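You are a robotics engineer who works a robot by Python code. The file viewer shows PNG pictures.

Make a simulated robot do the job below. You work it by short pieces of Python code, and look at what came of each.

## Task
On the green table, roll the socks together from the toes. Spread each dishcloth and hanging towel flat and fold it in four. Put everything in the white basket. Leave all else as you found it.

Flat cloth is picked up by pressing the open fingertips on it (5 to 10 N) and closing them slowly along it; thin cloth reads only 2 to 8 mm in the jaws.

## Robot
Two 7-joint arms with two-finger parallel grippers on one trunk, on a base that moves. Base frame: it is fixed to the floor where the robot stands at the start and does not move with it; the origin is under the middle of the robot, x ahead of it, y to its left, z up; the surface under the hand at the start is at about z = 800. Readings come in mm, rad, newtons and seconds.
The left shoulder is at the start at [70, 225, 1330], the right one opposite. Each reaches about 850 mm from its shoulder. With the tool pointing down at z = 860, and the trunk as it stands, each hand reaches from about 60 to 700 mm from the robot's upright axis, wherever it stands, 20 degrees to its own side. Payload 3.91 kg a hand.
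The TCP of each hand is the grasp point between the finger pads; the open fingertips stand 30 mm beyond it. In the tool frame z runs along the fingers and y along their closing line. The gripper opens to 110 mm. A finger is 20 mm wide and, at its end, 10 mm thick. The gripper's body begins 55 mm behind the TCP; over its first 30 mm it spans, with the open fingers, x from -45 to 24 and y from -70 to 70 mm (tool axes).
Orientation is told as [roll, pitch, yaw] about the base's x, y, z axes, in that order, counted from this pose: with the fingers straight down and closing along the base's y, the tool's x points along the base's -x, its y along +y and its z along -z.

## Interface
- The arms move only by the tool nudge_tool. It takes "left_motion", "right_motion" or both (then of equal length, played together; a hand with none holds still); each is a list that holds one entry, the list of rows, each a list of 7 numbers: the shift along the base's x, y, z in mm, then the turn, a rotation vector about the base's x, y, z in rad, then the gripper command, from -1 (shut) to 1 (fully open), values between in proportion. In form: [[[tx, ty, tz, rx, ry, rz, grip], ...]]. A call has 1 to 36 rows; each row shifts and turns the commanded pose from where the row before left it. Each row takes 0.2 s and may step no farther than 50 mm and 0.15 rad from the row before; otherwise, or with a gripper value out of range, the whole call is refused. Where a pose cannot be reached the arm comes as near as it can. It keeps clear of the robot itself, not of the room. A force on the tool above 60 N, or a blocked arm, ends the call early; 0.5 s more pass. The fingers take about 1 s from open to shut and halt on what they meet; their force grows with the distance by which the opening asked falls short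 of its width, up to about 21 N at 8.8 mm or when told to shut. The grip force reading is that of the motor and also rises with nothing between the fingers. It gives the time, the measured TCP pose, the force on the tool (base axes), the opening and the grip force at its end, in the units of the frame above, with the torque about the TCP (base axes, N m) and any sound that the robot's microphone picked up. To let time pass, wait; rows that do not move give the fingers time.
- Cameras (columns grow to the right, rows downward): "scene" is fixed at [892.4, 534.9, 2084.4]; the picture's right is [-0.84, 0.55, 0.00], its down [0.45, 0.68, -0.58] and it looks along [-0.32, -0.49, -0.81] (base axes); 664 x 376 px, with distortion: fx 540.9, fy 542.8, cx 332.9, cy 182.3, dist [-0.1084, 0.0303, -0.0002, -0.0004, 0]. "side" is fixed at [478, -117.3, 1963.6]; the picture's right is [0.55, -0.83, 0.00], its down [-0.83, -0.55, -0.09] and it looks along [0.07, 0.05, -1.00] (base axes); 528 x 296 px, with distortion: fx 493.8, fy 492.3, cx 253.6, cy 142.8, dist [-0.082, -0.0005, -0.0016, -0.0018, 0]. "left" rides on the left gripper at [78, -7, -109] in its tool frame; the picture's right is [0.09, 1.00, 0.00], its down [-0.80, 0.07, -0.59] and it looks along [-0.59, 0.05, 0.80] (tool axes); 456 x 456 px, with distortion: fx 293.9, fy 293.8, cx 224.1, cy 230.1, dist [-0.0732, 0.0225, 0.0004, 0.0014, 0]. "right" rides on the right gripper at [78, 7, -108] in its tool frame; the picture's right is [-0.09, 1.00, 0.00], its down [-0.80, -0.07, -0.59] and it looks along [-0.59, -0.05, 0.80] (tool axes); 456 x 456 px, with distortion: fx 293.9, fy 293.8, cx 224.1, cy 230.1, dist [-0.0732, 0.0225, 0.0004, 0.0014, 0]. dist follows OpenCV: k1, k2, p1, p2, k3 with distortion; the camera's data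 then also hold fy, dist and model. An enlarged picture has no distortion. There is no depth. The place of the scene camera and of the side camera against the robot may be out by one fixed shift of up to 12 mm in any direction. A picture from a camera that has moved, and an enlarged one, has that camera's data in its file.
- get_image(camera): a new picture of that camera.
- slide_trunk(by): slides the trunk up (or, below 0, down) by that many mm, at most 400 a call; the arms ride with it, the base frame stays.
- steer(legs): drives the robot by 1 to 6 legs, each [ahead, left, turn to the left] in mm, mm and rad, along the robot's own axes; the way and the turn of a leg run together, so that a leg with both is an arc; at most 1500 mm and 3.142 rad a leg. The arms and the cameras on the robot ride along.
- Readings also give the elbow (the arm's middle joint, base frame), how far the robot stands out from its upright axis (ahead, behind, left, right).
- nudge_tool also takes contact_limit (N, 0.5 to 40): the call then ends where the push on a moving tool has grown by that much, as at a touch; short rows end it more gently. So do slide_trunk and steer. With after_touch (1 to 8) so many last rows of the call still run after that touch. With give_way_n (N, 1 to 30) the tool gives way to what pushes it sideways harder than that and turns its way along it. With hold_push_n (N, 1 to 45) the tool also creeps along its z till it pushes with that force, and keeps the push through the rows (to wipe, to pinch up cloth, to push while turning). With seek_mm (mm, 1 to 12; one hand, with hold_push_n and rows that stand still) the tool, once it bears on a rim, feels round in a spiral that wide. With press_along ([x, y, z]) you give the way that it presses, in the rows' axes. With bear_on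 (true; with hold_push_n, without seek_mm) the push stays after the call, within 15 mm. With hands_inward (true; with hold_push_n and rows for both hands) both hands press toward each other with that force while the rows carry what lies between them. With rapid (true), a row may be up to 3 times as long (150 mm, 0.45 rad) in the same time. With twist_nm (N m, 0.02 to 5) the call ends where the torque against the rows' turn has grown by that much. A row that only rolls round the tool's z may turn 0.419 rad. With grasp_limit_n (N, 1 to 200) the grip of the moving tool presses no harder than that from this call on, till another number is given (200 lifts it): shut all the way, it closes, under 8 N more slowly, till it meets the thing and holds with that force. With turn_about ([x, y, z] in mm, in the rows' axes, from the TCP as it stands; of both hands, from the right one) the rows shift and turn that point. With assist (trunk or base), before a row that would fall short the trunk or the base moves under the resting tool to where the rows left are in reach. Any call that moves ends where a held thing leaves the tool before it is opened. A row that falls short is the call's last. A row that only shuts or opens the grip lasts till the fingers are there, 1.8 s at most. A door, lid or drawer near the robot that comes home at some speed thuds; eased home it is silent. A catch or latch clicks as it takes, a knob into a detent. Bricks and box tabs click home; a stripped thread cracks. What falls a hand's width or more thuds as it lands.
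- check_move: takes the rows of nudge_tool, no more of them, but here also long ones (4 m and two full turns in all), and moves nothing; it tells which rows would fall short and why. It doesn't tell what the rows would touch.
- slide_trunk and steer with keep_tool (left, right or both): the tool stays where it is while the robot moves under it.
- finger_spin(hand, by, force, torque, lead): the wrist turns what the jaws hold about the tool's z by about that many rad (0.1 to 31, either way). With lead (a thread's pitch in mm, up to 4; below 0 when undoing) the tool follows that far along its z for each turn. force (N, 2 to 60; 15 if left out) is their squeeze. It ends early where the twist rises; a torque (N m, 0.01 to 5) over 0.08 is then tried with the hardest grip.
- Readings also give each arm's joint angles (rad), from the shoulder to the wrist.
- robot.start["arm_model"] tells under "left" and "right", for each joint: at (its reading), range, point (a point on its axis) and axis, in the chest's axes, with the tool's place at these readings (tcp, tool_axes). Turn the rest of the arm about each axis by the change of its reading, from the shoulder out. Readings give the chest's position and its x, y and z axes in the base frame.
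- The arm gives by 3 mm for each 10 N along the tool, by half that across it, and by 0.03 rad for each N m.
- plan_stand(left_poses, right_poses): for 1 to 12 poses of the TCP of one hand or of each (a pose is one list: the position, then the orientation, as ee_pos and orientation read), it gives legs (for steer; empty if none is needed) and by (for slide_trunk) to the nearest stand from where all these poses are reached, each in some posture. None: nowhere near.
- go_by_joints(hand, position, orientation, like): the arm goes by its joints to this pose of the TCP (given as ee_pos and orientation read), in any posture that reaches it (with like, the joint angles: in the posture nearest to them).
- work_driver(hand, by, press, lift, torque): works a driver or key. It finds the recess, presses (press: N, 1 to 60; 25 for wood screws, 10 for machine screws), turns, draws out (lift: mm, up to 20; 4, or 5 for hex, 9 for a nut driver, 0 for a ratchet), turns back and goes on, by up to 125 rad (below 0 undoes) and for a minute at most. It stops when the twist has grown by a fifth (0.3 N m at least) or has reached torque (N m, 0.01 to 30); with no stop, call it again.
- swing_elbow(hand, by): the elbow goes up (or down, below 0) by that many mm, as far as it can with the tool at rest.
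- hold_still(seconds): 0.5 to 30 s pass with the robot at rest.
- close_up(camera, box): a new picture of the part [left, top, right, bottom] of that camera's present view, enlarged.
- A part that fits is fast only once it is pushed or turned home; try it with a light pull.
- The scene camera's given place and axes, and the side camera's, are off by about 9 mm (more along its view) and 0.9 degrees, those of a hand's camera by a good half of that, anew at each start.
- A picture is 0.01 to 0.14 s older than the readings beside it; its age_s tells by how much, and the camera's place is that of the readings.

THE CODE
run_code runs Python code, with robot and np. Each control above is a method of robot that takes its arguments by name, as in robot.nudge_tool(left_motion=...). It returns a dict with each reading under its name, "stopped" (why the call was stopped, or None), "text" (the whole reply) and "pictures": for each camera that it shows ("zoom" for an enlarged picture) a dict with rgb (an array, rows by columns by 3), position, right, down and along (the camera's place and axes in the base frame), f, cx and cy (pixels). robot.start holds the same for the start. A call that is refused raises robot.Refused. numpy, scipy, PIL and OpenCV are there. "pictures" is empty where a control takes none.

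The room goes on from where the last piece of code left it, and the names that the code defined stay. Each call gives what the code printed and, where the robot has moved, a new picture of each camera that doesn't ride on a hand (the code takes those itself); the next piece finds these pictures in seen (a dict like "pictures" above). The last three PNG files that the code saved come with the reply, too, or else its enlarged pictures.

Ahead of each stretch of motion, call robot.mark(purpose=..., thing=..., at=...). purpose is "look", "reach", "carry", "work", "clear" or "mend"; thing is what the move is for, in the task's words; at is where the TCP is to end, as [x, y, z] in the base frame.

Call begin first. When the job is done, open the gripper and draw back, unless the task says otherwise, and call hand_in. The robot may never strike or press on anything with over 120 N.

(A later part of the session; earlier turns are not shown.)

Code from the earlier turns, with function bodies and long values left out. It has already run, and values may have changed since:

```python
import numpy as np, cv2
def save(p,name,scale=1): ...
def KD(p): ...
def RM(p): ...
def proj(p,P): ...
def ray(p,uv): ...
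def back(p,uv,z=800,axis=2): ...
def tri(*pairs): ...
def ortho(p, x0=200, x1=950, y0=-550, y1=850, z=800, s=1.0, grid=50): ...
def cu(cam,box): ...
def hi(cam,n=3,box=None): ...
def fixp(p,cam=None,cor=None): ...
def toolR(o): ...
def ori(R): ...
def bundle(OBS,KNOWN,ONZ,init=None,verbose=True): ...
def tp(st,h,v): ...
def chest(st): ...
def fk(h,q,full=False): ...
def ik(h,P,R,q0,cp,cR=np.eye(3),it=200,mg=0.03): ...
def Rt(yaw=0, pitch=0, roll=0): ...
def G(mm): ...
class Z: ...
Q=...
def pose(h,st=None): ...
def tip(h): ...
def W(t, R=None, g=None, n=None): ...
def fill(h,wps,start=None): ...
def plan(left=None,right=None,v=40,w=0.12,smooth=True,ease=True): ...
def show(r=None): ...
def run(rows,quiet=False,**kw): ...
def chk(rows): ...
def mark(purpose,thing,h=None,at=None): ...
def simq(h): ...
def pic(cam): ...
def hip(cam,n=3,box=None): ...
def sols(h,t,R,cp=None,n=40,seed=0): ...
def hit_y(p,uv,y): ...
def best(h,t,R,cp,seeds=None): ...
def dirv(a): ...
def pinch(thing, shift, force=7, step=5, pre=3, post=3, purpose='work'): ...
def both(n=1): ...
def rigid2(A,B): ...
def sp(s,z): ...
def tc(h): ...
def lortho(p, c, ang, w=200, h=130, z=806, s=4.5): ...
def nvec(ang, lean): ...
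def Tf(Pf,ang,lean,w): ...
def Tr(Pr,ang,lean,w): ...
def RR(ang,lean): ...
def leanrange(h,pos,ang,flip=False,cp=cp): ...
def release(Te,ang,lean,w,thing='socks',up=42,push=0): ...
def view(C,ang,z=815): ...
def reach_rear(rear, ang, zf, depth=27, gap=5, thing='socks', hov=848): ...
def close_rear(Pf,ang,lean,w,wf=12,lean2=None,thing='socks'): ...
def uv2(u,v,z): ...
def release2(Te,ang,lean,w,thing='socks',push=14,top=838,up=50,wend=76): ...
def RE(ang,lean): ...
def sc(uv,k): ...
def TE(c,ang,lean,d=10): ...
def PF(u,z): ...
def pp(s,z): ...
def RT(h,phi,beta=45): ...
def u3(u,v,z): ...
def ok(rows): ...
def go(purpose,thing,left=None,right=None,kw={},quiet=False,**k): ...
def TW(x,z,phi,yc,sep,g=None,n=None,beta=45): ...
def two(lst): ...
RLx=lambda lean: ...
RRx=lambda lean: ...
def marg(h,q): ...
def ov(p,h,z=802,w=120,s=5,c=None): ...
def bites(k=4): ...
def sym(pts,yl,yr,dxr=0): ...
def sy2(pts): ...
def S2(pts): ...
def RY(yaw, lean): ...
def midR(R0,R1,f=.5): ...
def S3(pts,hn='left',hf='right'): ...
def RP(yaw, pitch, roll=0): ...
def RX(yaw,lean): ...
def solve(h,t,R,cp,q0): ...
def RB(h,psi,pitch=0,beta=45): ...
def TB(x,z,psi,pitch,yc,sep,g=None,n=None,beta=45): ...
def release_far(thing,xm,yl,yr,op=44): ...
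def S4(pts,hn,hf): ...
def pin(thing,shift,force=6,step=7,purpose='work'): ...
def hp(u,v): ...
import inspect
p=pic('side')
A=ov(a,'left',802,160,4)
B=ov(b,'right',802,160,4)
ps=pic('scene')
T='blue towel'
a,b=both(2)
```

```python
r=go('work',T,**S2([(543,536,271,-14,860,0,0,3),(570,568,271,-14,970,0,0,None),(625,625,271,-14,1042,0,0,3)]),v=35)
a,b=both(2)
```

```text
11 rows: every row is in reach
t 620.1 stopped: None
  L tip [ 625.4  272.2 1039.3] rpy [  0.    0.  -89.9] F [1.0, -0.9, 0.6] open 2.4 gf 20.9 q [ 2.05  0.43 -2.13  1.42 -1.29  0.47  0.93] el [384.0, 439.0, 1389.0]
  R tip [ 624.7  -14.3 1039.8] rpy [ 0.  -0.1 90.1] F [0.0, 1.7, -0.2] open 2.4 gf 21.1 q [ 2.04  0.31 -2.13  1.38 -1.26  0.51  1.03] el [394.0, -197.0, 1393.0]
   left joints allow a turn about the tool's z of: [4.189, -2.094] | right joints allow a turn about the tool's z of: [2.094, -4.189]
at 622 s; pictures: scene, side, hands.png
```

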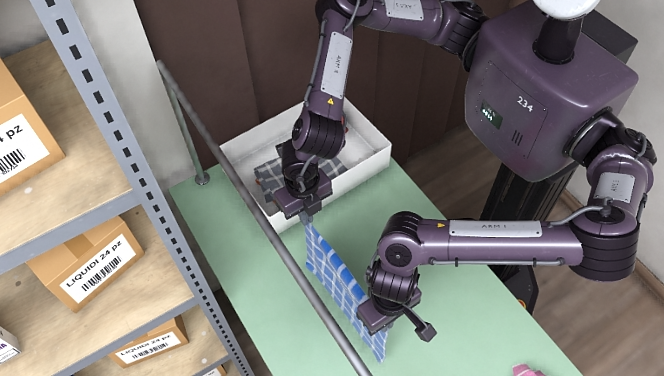

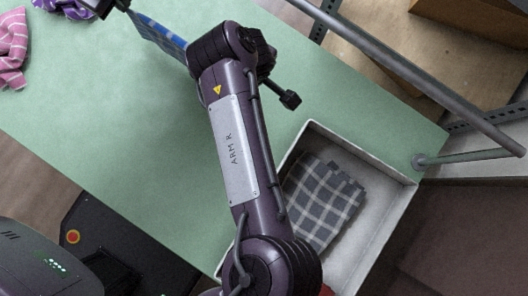

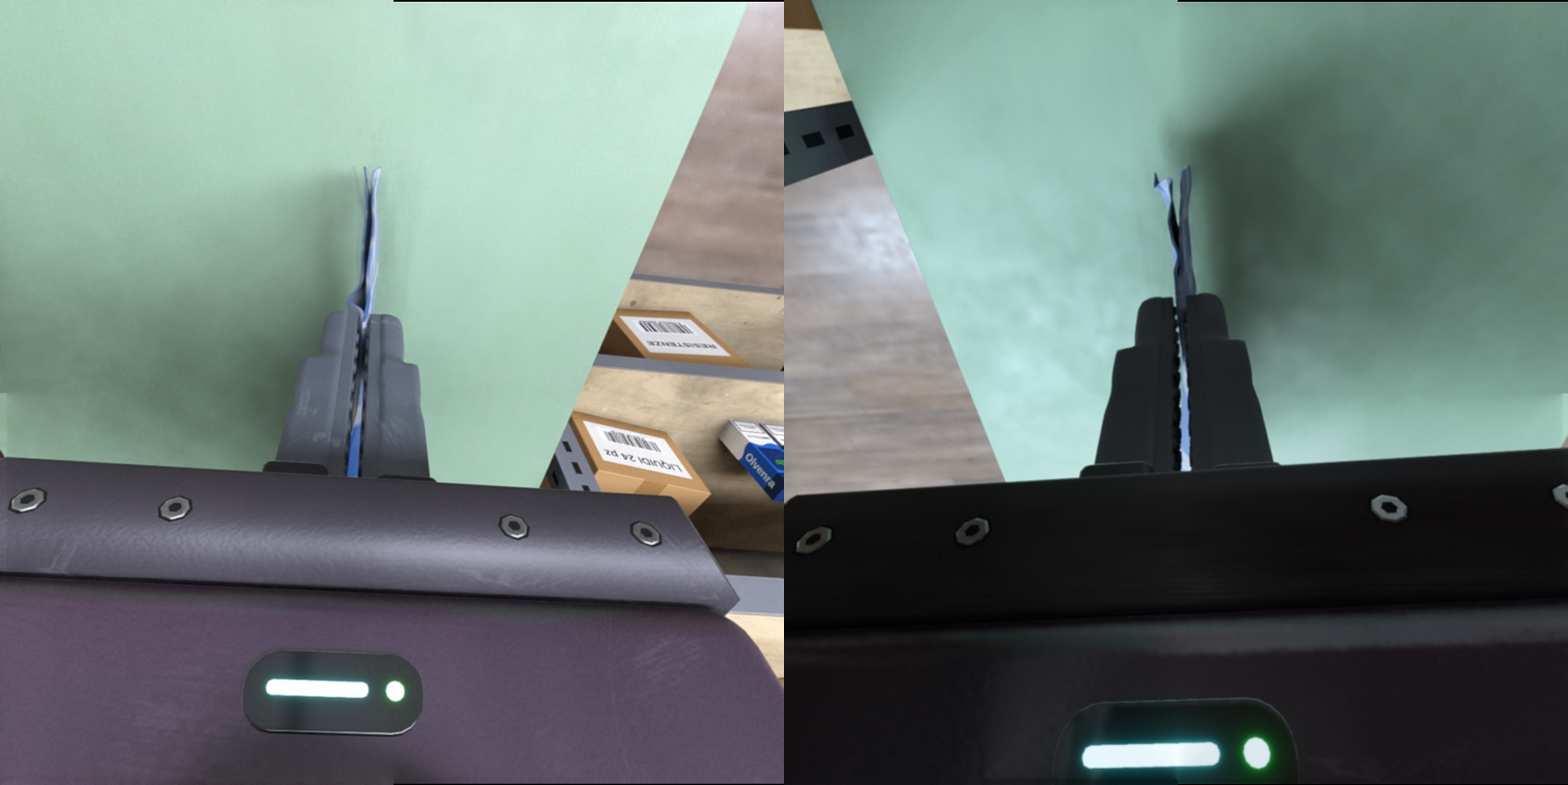

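```python
r=go('work',T,**S2([(590,590,271,-14,1016,0,0,2),(530,530,271,-14,985,0,0,2),(440,440,271,-14,902,3,0,None),(365,365,271,-14,834,10,0,3),(345,345,271,-14,815,14,0,2),(336,336,271,-14,818,14,26,3),(330,330,272,-14,850,10,32,2)]),v=38)
a,b=both(2)
p=pic('side');ps=pic('scene')
save(np.hstack([ortho(ps,250,650,-100,350,804,1.7,50),ortho(p,250,650,-100,350,804,1.7,50)]),'o.png')
```

```text
19 rows: every row is in reach
t 626.9 stopped: None
  L tip [329.5 270.7 850.9] rpy [ 10.1   0.1 -90.4] F [0.4, -1.8, 0.5] open 31.1 gf 0.0 q [ 1.46  0.84 -2.1   2.43 -1.18 -0.69  1.5 ] el [341.0, 540.0, 1235.0]
  R tip [330.2 -14.2 850.2] rpy [-9.9  0.  90. ] F [0.2, -0.5, 1.3] open 30.8 gf 0.1 q [ 1.55  0.51 -2.16  2.37 -1.18 -0.6   1.79] el [401.0, -252.0, 1253.0]
   left joints allow a turn about the tool's z of: [4.538, -1.571] | right joints allow a turn about the tool's z of: [1.222, -4.887]
at 627 s; pictures: scene, side, hands.png, o.png
```

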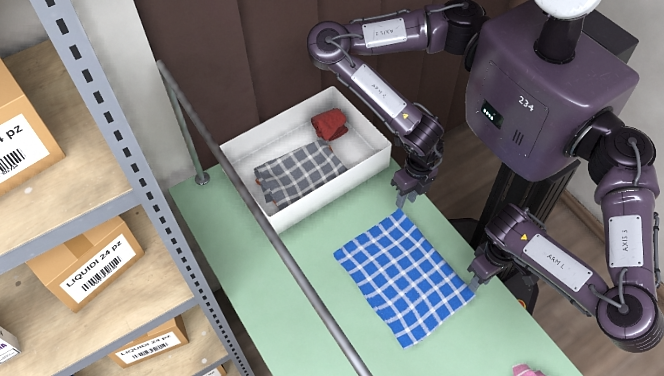

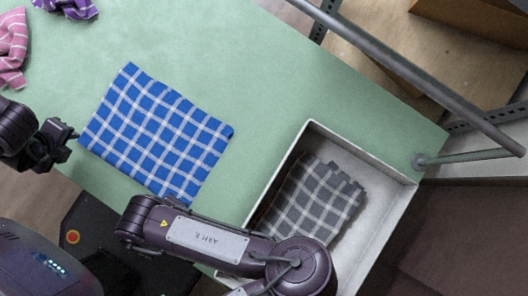

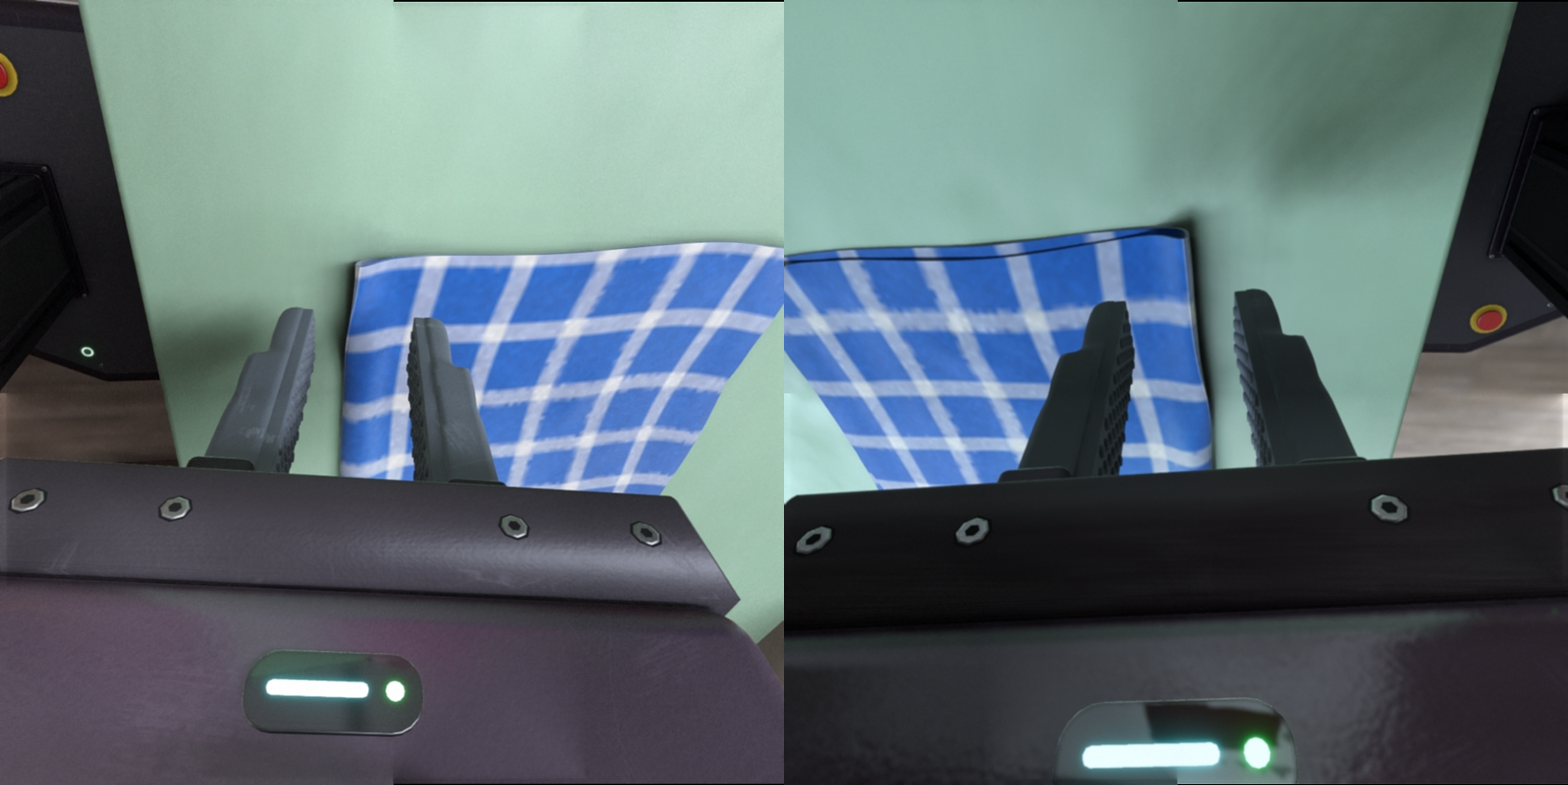

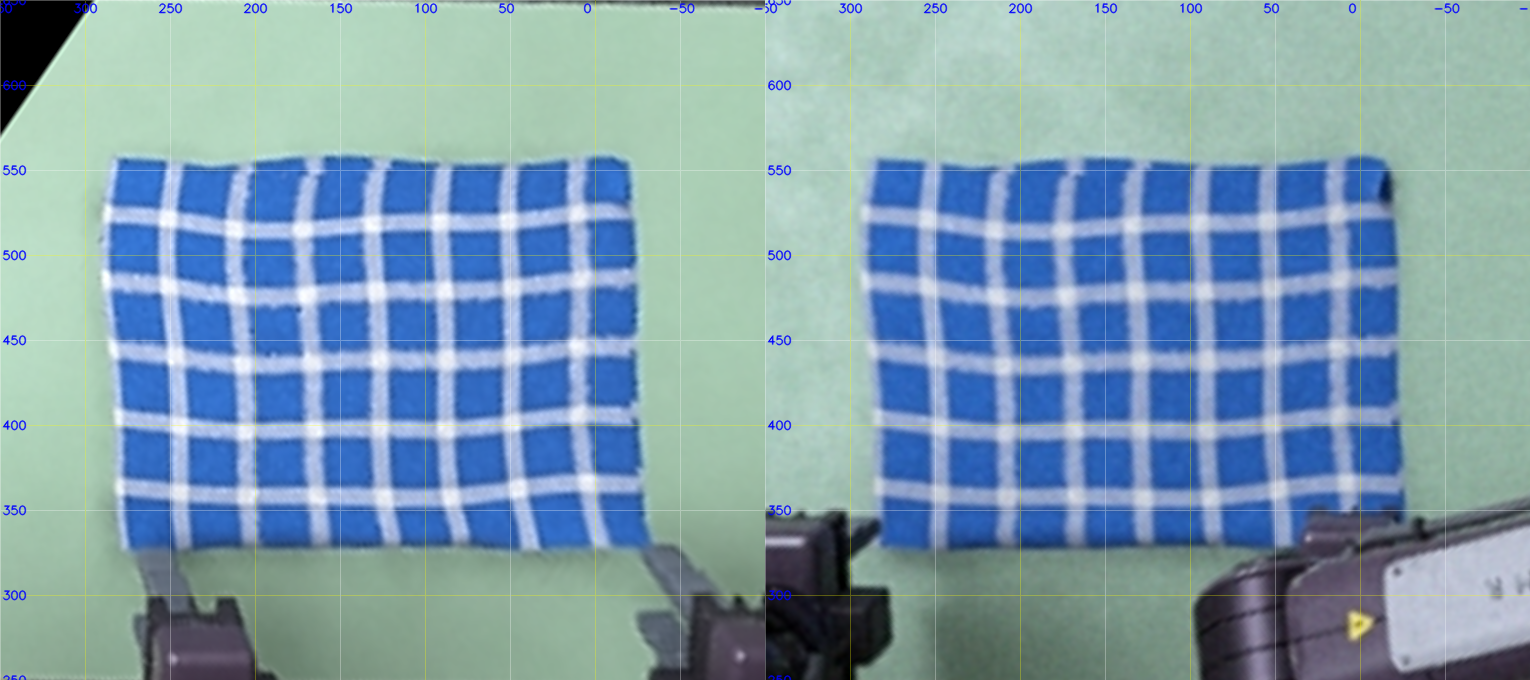

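```python
L=[W((450,225,880),Rt(228),36),W((548,141,838),RY(180,0),40,n=4)]
R=[W((335,40,870),Rt(132),36),W((341,133,838),RY(180,0),40,n=4)]
r=go('reach',T,left=L,right=R)
a,b=both(2)
save(np.hstack([ov(a,'left',804,120,5),ov(b,'right',804,120,5)]),'ov.png')
```

```text
15 rows: every row is in reach
t 630.5 stopped: None
  L tip [547.8 141.3 838.3] rpy [-3.000e-01 -1.000e-01 -1.797e+02] F [1.8, 0.6, 1.1] open 40.0 gf 0.1 q [ 1.59  0.19 -2.06  1.42 -1.09  0.08 -0.31] el [429.0, 367.1, 1266.0]
  R tip [340.5 133.3 838.2] rpy [-1.000e-01 -2.000e-01 -1.799e+02] F [1.1, -0.1, 0.2] open 39.7 gf 0.1 q [ 1.62 -0.02 -2.09  1.95 -1.06 -0.14  0.34] el [430.0, -99.0, 1273.0]
   left joints allow a turn about the tool's z of: [2.967, -3.491] | right joints allow a turn about the tool's z of: [2.793, -2.793]
at 631 s; pictures: scene, side, hands.png, ov.png
```

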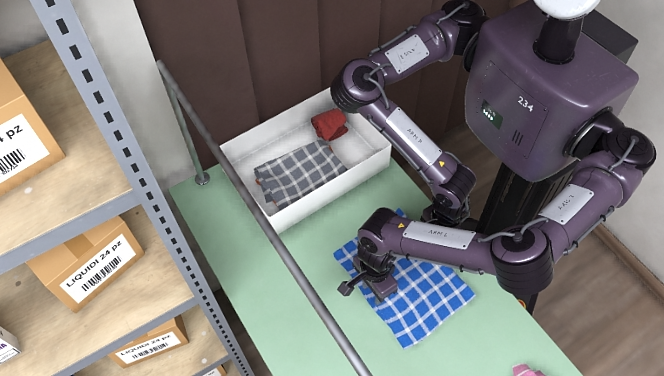

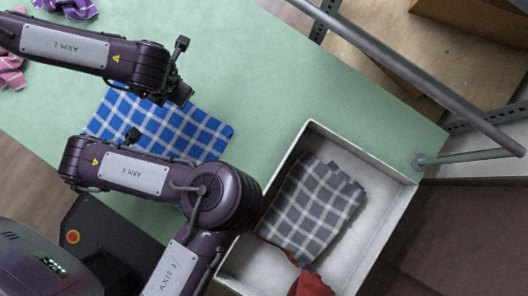

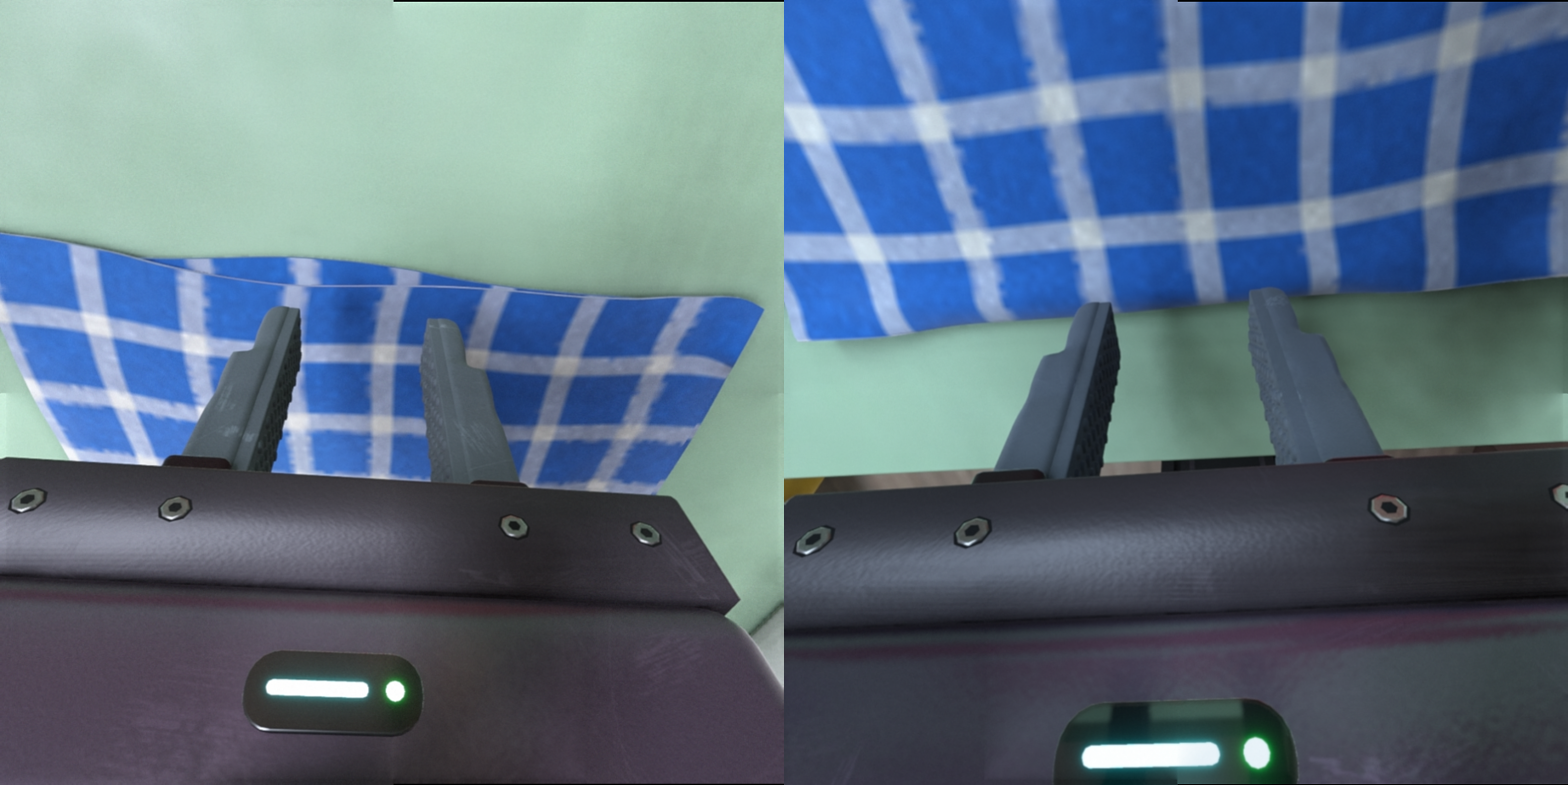

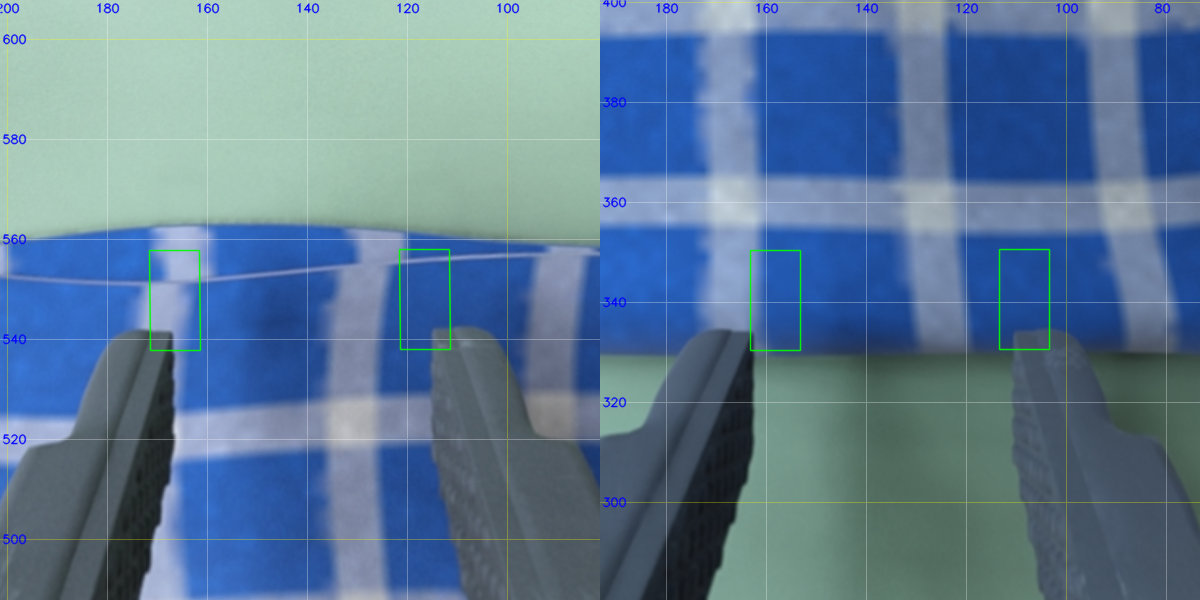

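```python
go('reach',T,left=[W((550,141,803),RY(180,0),40,n=4)],right=[W((341,135,803),RY(180,0),40,n=4)],quiet=True)
r=pin(T,{'left':(0,0,0),'right':(0,0,0)},force=7)
a,b=both(2)
```

```text
5 rows: every row is in reach
pinch [('left', array([549.8, 140.8, 802.6]), 3.8, 21.0, [1.4, -0.2, 6.6]), ('right', array([340.6, 135.4, 803.2]), 8.1, 17.1, [0.5, -0.3, 6.9])] None
at 638 s; pictures: scene, side, hands.png
```

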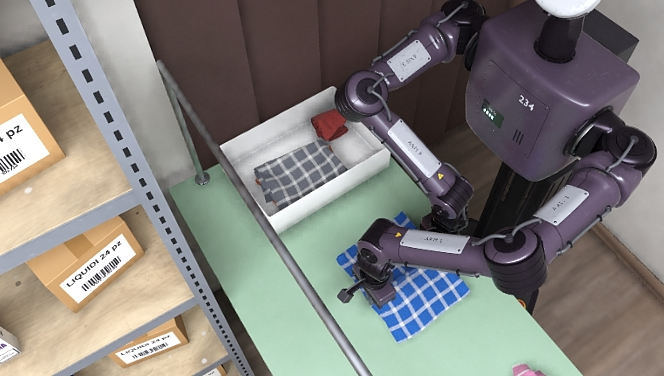

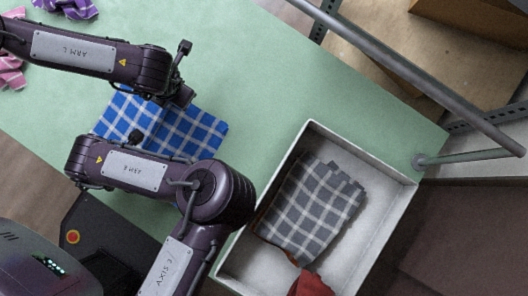

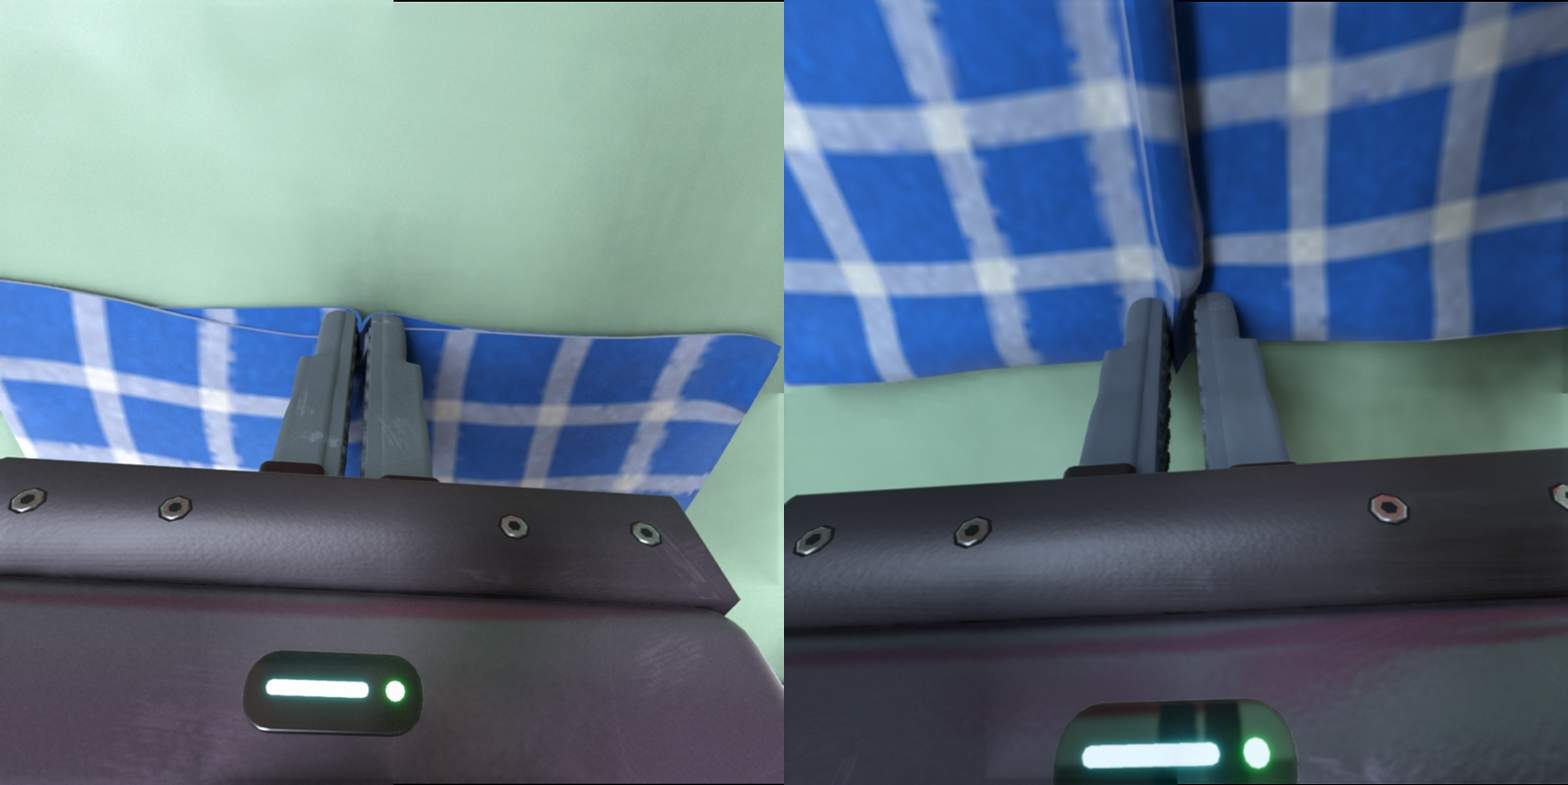

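```python
r=go('work',T,**S3([(341,550,137,141,860,0,0,4),(341,550,161,163,925,0,0,2),(341,550,198,198,970,0,0,3)],'right','left'))
a,b=both(2)
```

```text
10 rows: every row is in reach
t 641.2 stopped: None
  L tip [550.3 198.7 967.5] rpy [ 0.000e+00 -1.000e-01 -1.797e+02] F [1.4, -1.4, -0.8] open 3.8 gf 21.1 q [ 1.87  0.42 -1.98  1.68 -1.26  0.24 -0.33] el [402.0, 434.0, 1343.0]
  R tip [341.8 197.5 966.4] rpy [   0.4    0.  -179.9] F [2.8, -1.3, 1.5] open 3.8 gf 20.9 q [ 1.89 -0.13 -1.8   1.92 -1.22  0.2   0.48] el [412.0, -63.0, 1356.0]
   left joints allow a turn about the tool's z of: [2.967, -3.316] | right joints allow a turn about the tool's z of: [2.618, -2.967]
at 643 s; pictures: scene, side, hands.png
```

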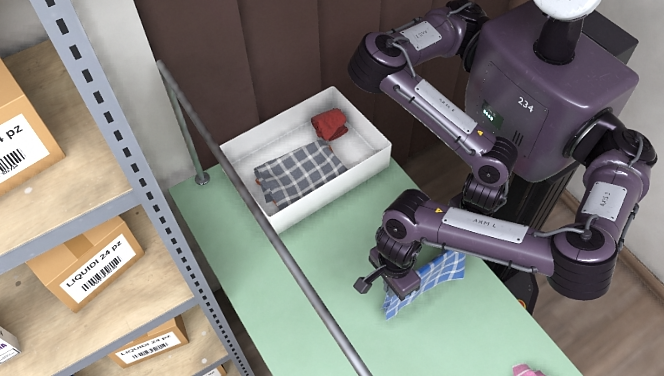

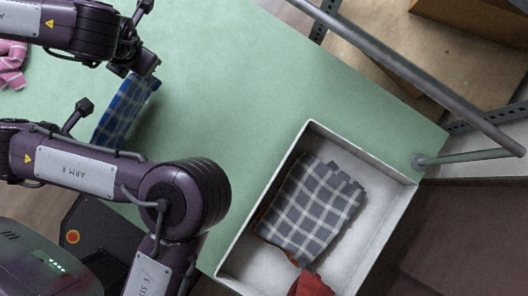

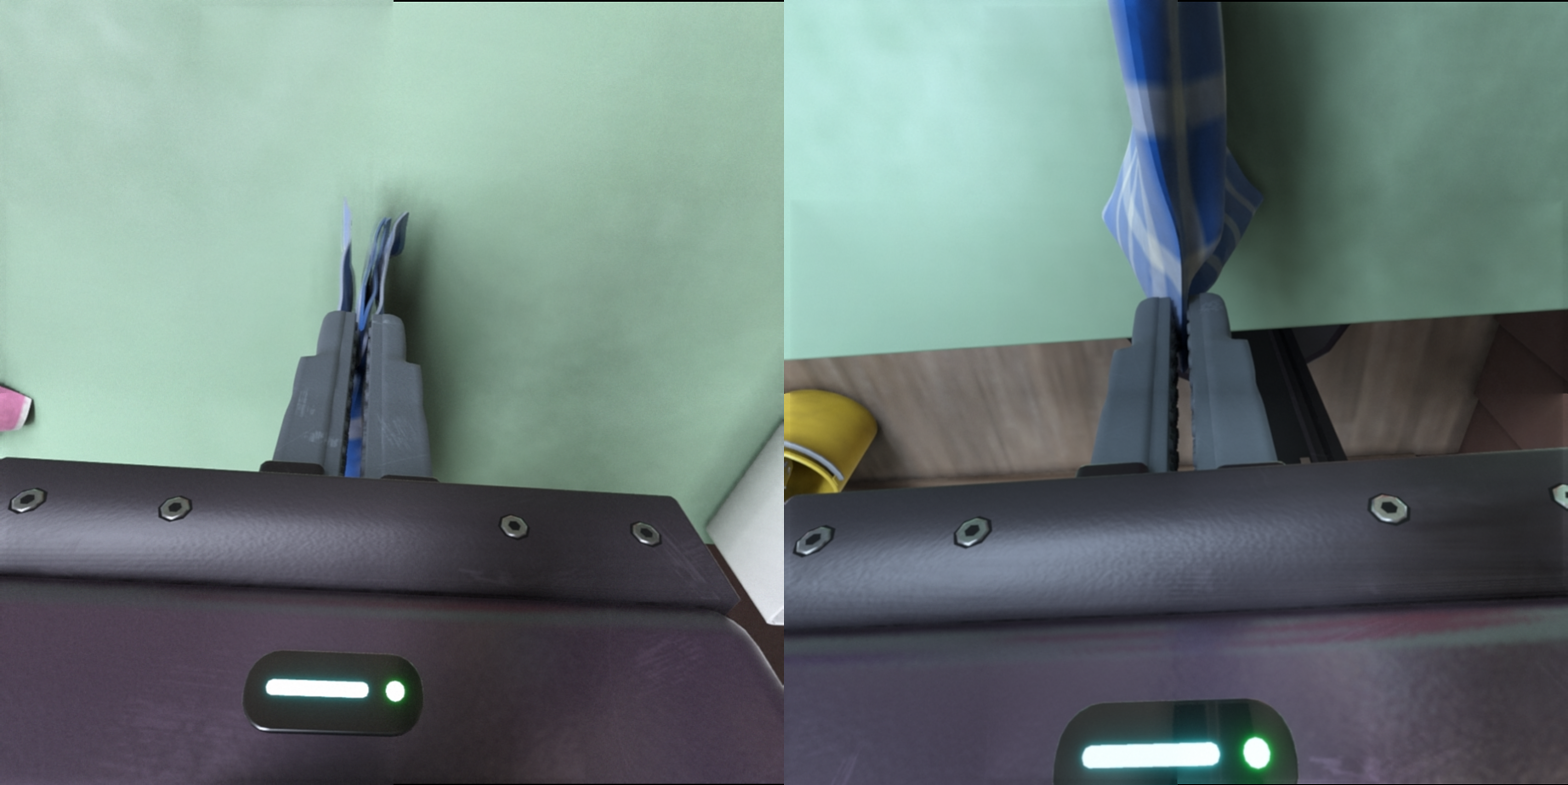

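```python
r=go('work',T,**S4([(342,550,165,954,-16,-5,0,2),(342,550,115,927,-28,-6,0,2),(342,550,62,866,-28,-3,0,2),(342,550,12,832,-25,0,0,2),(342,550,-10,822,-20,2,0,3)],'right','left'),v=40,w=.14)
a,b=both(2)
p=pic('side');ps=pic('scene')
save(np.hstack([ortho(ps,250,650,-100,350,804,1.7,50),ortho(p,250,650,-100,350,804,1.7,50)]),'o.png')
```

```text
13 rows: every row is in reach
t 646.5 stopped: None
  L tip [550.3  -9.6 822.2] rpy [  1.8   0.  180. ] F [0.2, -0.3, 0.1] open 3.5 gf 20.2 q [ 1.5  -0.29 -2.12  0.94 -1.06  0.25 -0.26] el [412.0, 227.0, 1240.0]
  R tip [341.6  -9.7 822.8] rpy [-20.3   0.  179.7] F [2.0, -0.1, -0.7] open 3.8 gf 21.5 q [ 1.41  1.   -2.14  2.25 -0.69 -0.33 -0.57] el [302.0, -365.0, 1231.0]
   left joints allow a turn about the tool's z of: [1.222, -3.84] | right joints allow a turn about the tool's z of: [3.665, -2.443]
at 647 s; pictures: scene, side, hands.png, o.png
```

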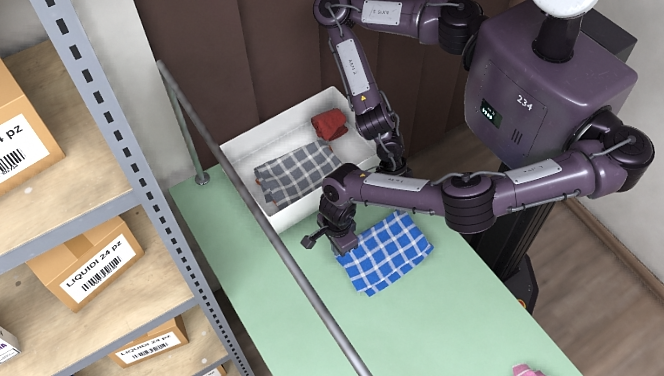

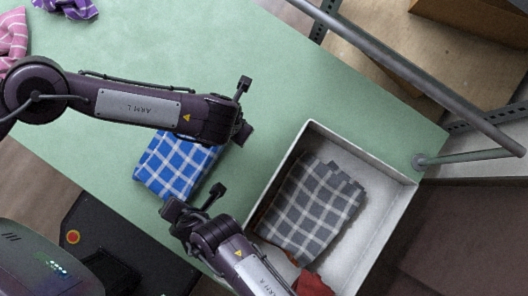

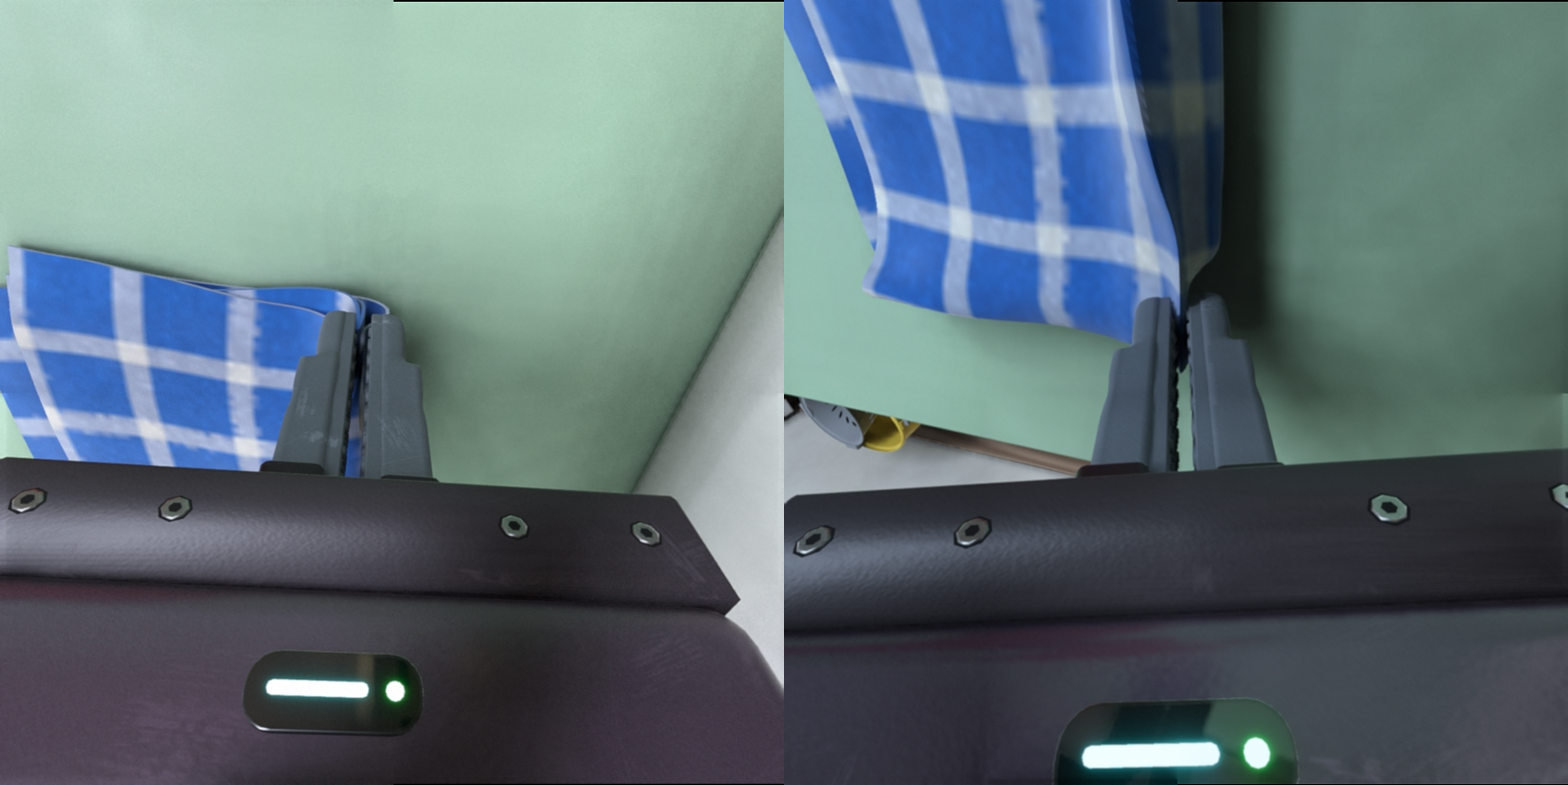

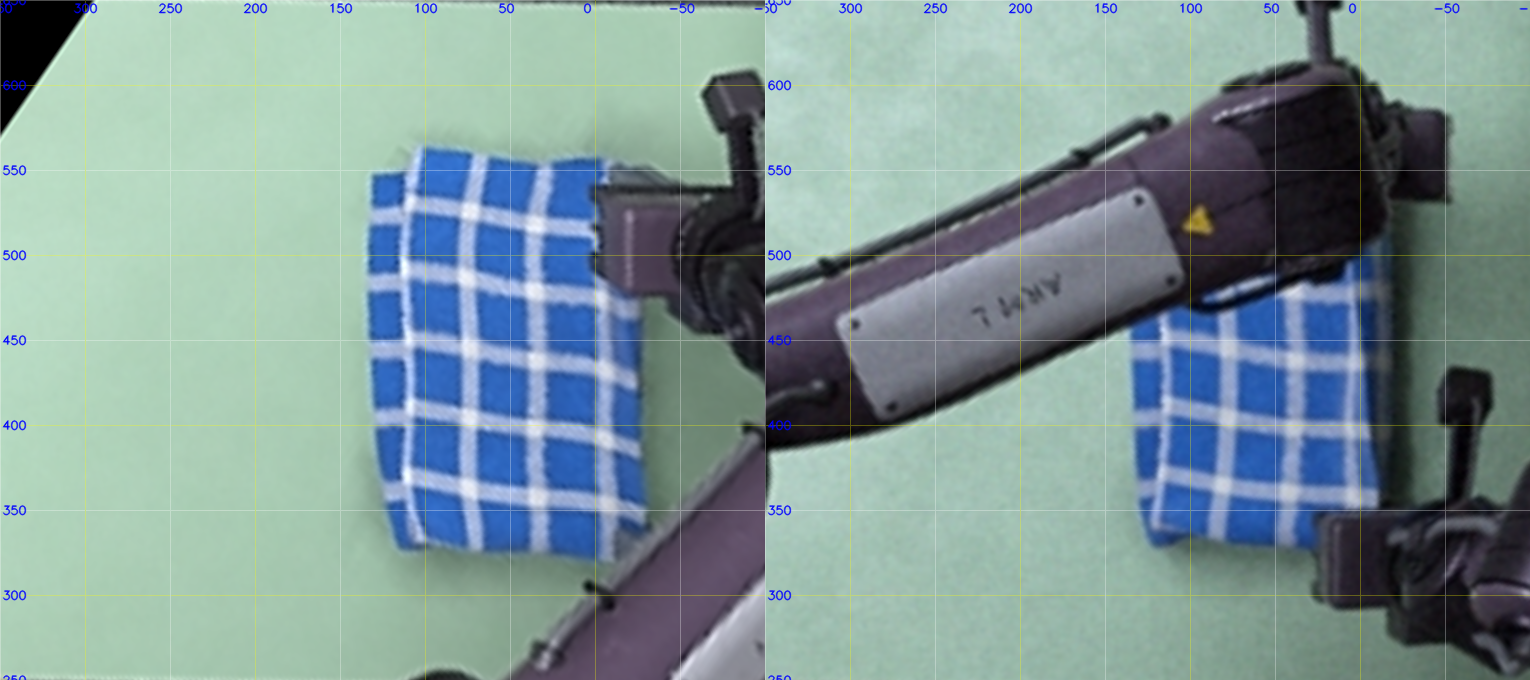

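```python
S=S4([(342,550,-12,818,-20,2,0,1),(342,550,-17,820,-18,4,28,3),(342,550,-14,856,-10,6,34,2)],'right','left')
r=go('clear',T,**S,quiet=True)
a,b=both(2)
p=pic('side');ps=pic('scene')
save(np.hstack([ortho(ps,250,650,-100,350,806,1.7,50),ortho(p,250,650,-100,350,806,1.7,50)]),'o.png')
```

```text
7 rows: every row is in reach
at 648 s; pictures: scene, side, hands.png, o.png
```

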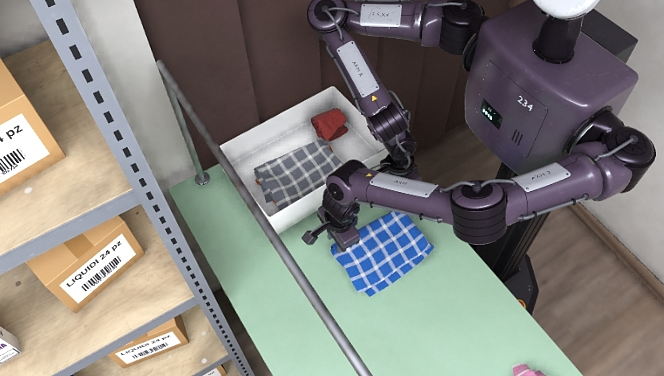

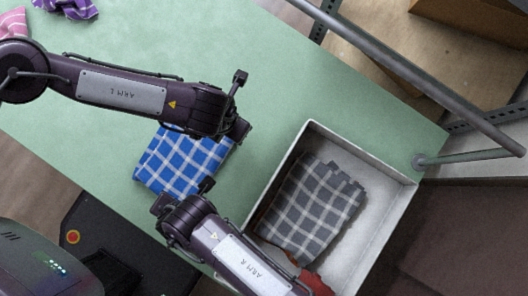

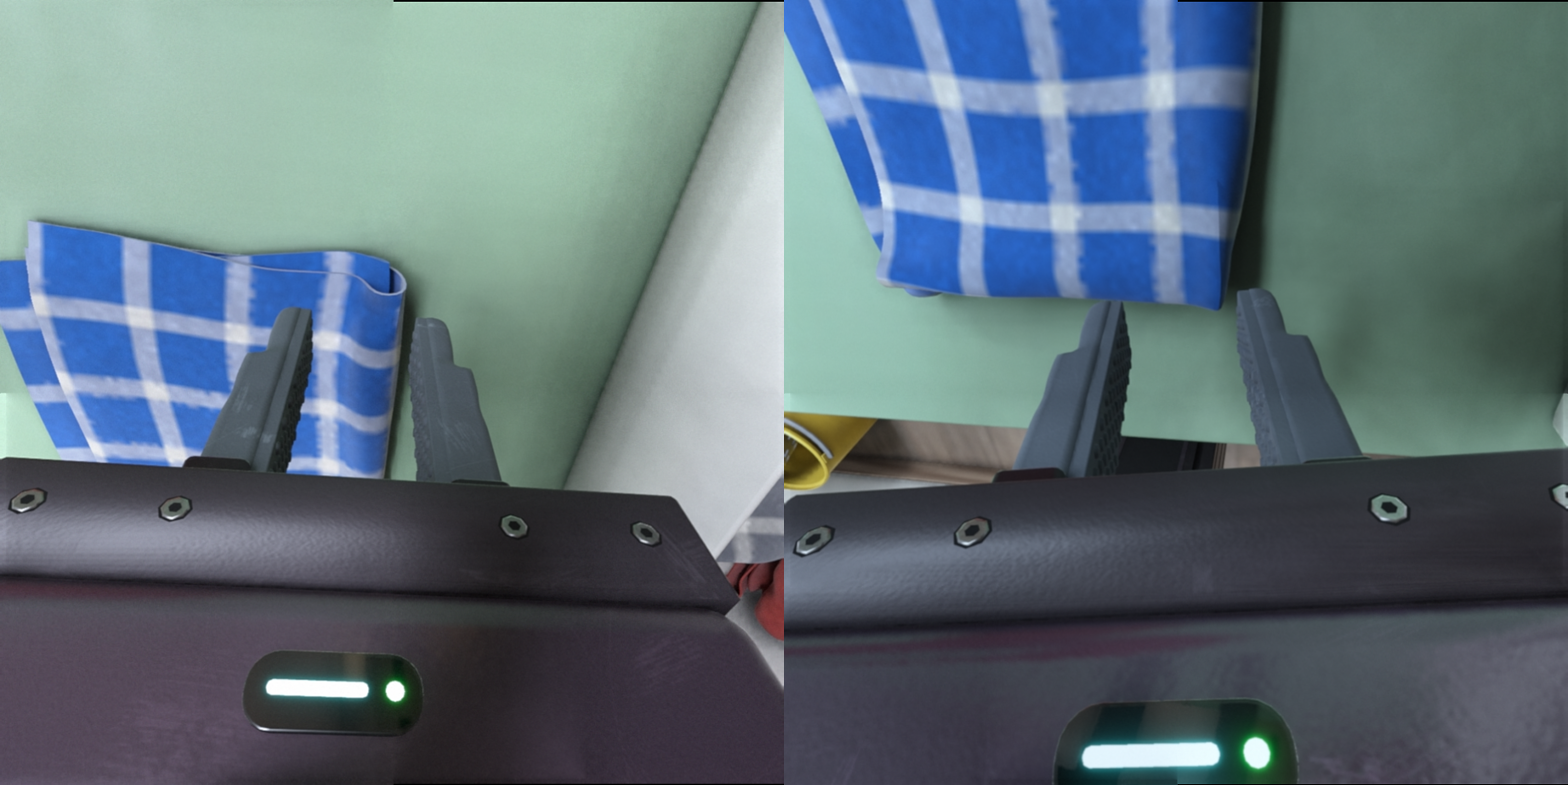

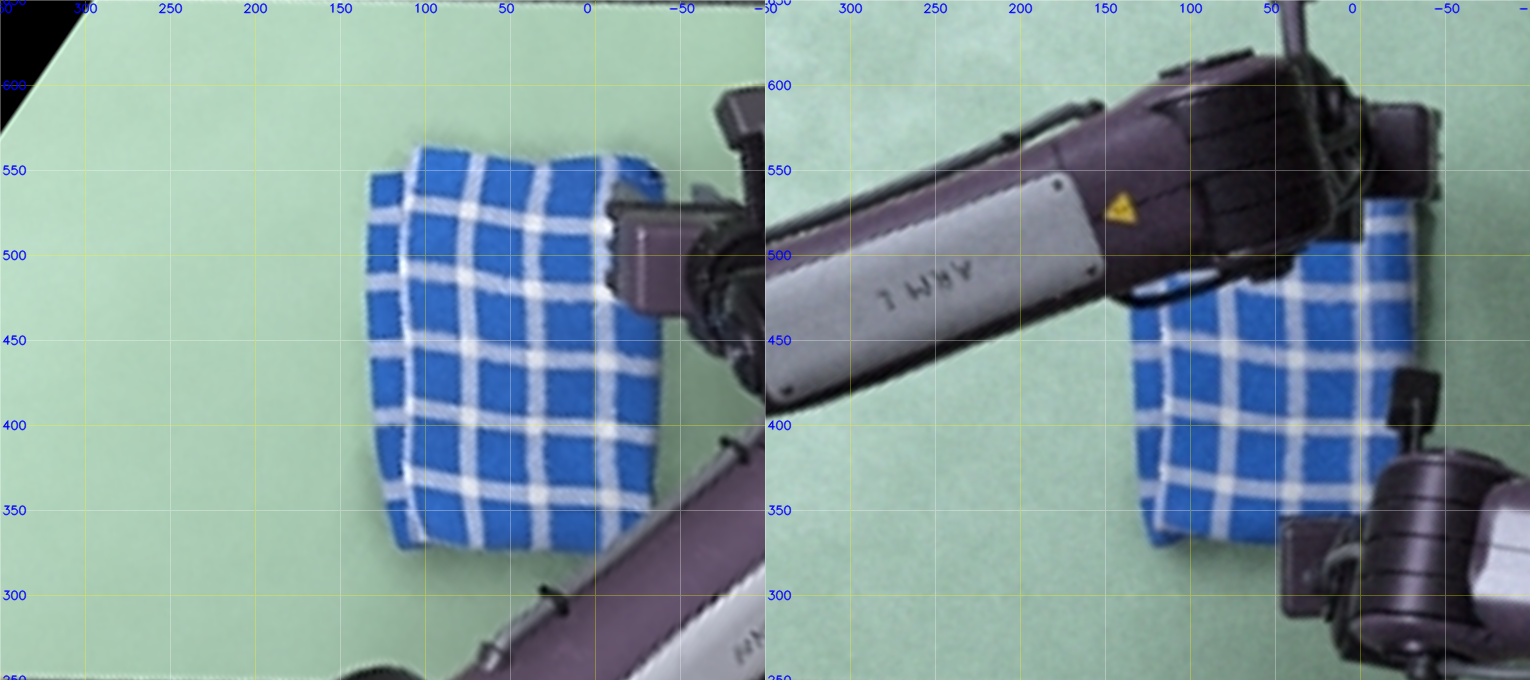

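```python
L=[W((560,130,920),Rt(185,0,8),40),W((520,330,960),Rt(190,0,30),40)]
R=[W((345,10,865),Rt(135),45),W((349,46,845),RP(90,3),58,n=4)]
r=go('reach',T,left=L,right=R)
a,b=both(2)
save(ov(b,'right',806,200,4),'ov.png')
```

```text
15 rows: every row is in reach
t 652.5 stopped: None
  L tip [519.6 330.9 959.7] rpy [ 3.000e+01 -1.000e-01 -1.701e+02] F [0.9, 0.0, 1.0] open 39.4 gf 0.0 q [ 1.77  1.25 -1.97  1.91 -0.95  0.34 -0.69] el [241.0, 608.0, 1285.0]
  R tip [349.1  46.9 844.9] rpy [-2.8  0.3 90.2] F [0.1, 0.6, 0.8] open 56.7 gf 0.0 q [ 1.46  0.37 -1.98  2.14 -1.26 -0.38  1.74] el [415.0, -212.0, 1230.0]
   left joints allow a turn about the tool's z of: [2.443, -3.665] | right joints allow a turn about the tool's z of: [1.222, -5.061]
at 653 s; pictures: scene, side, hands.png, ov.png
```

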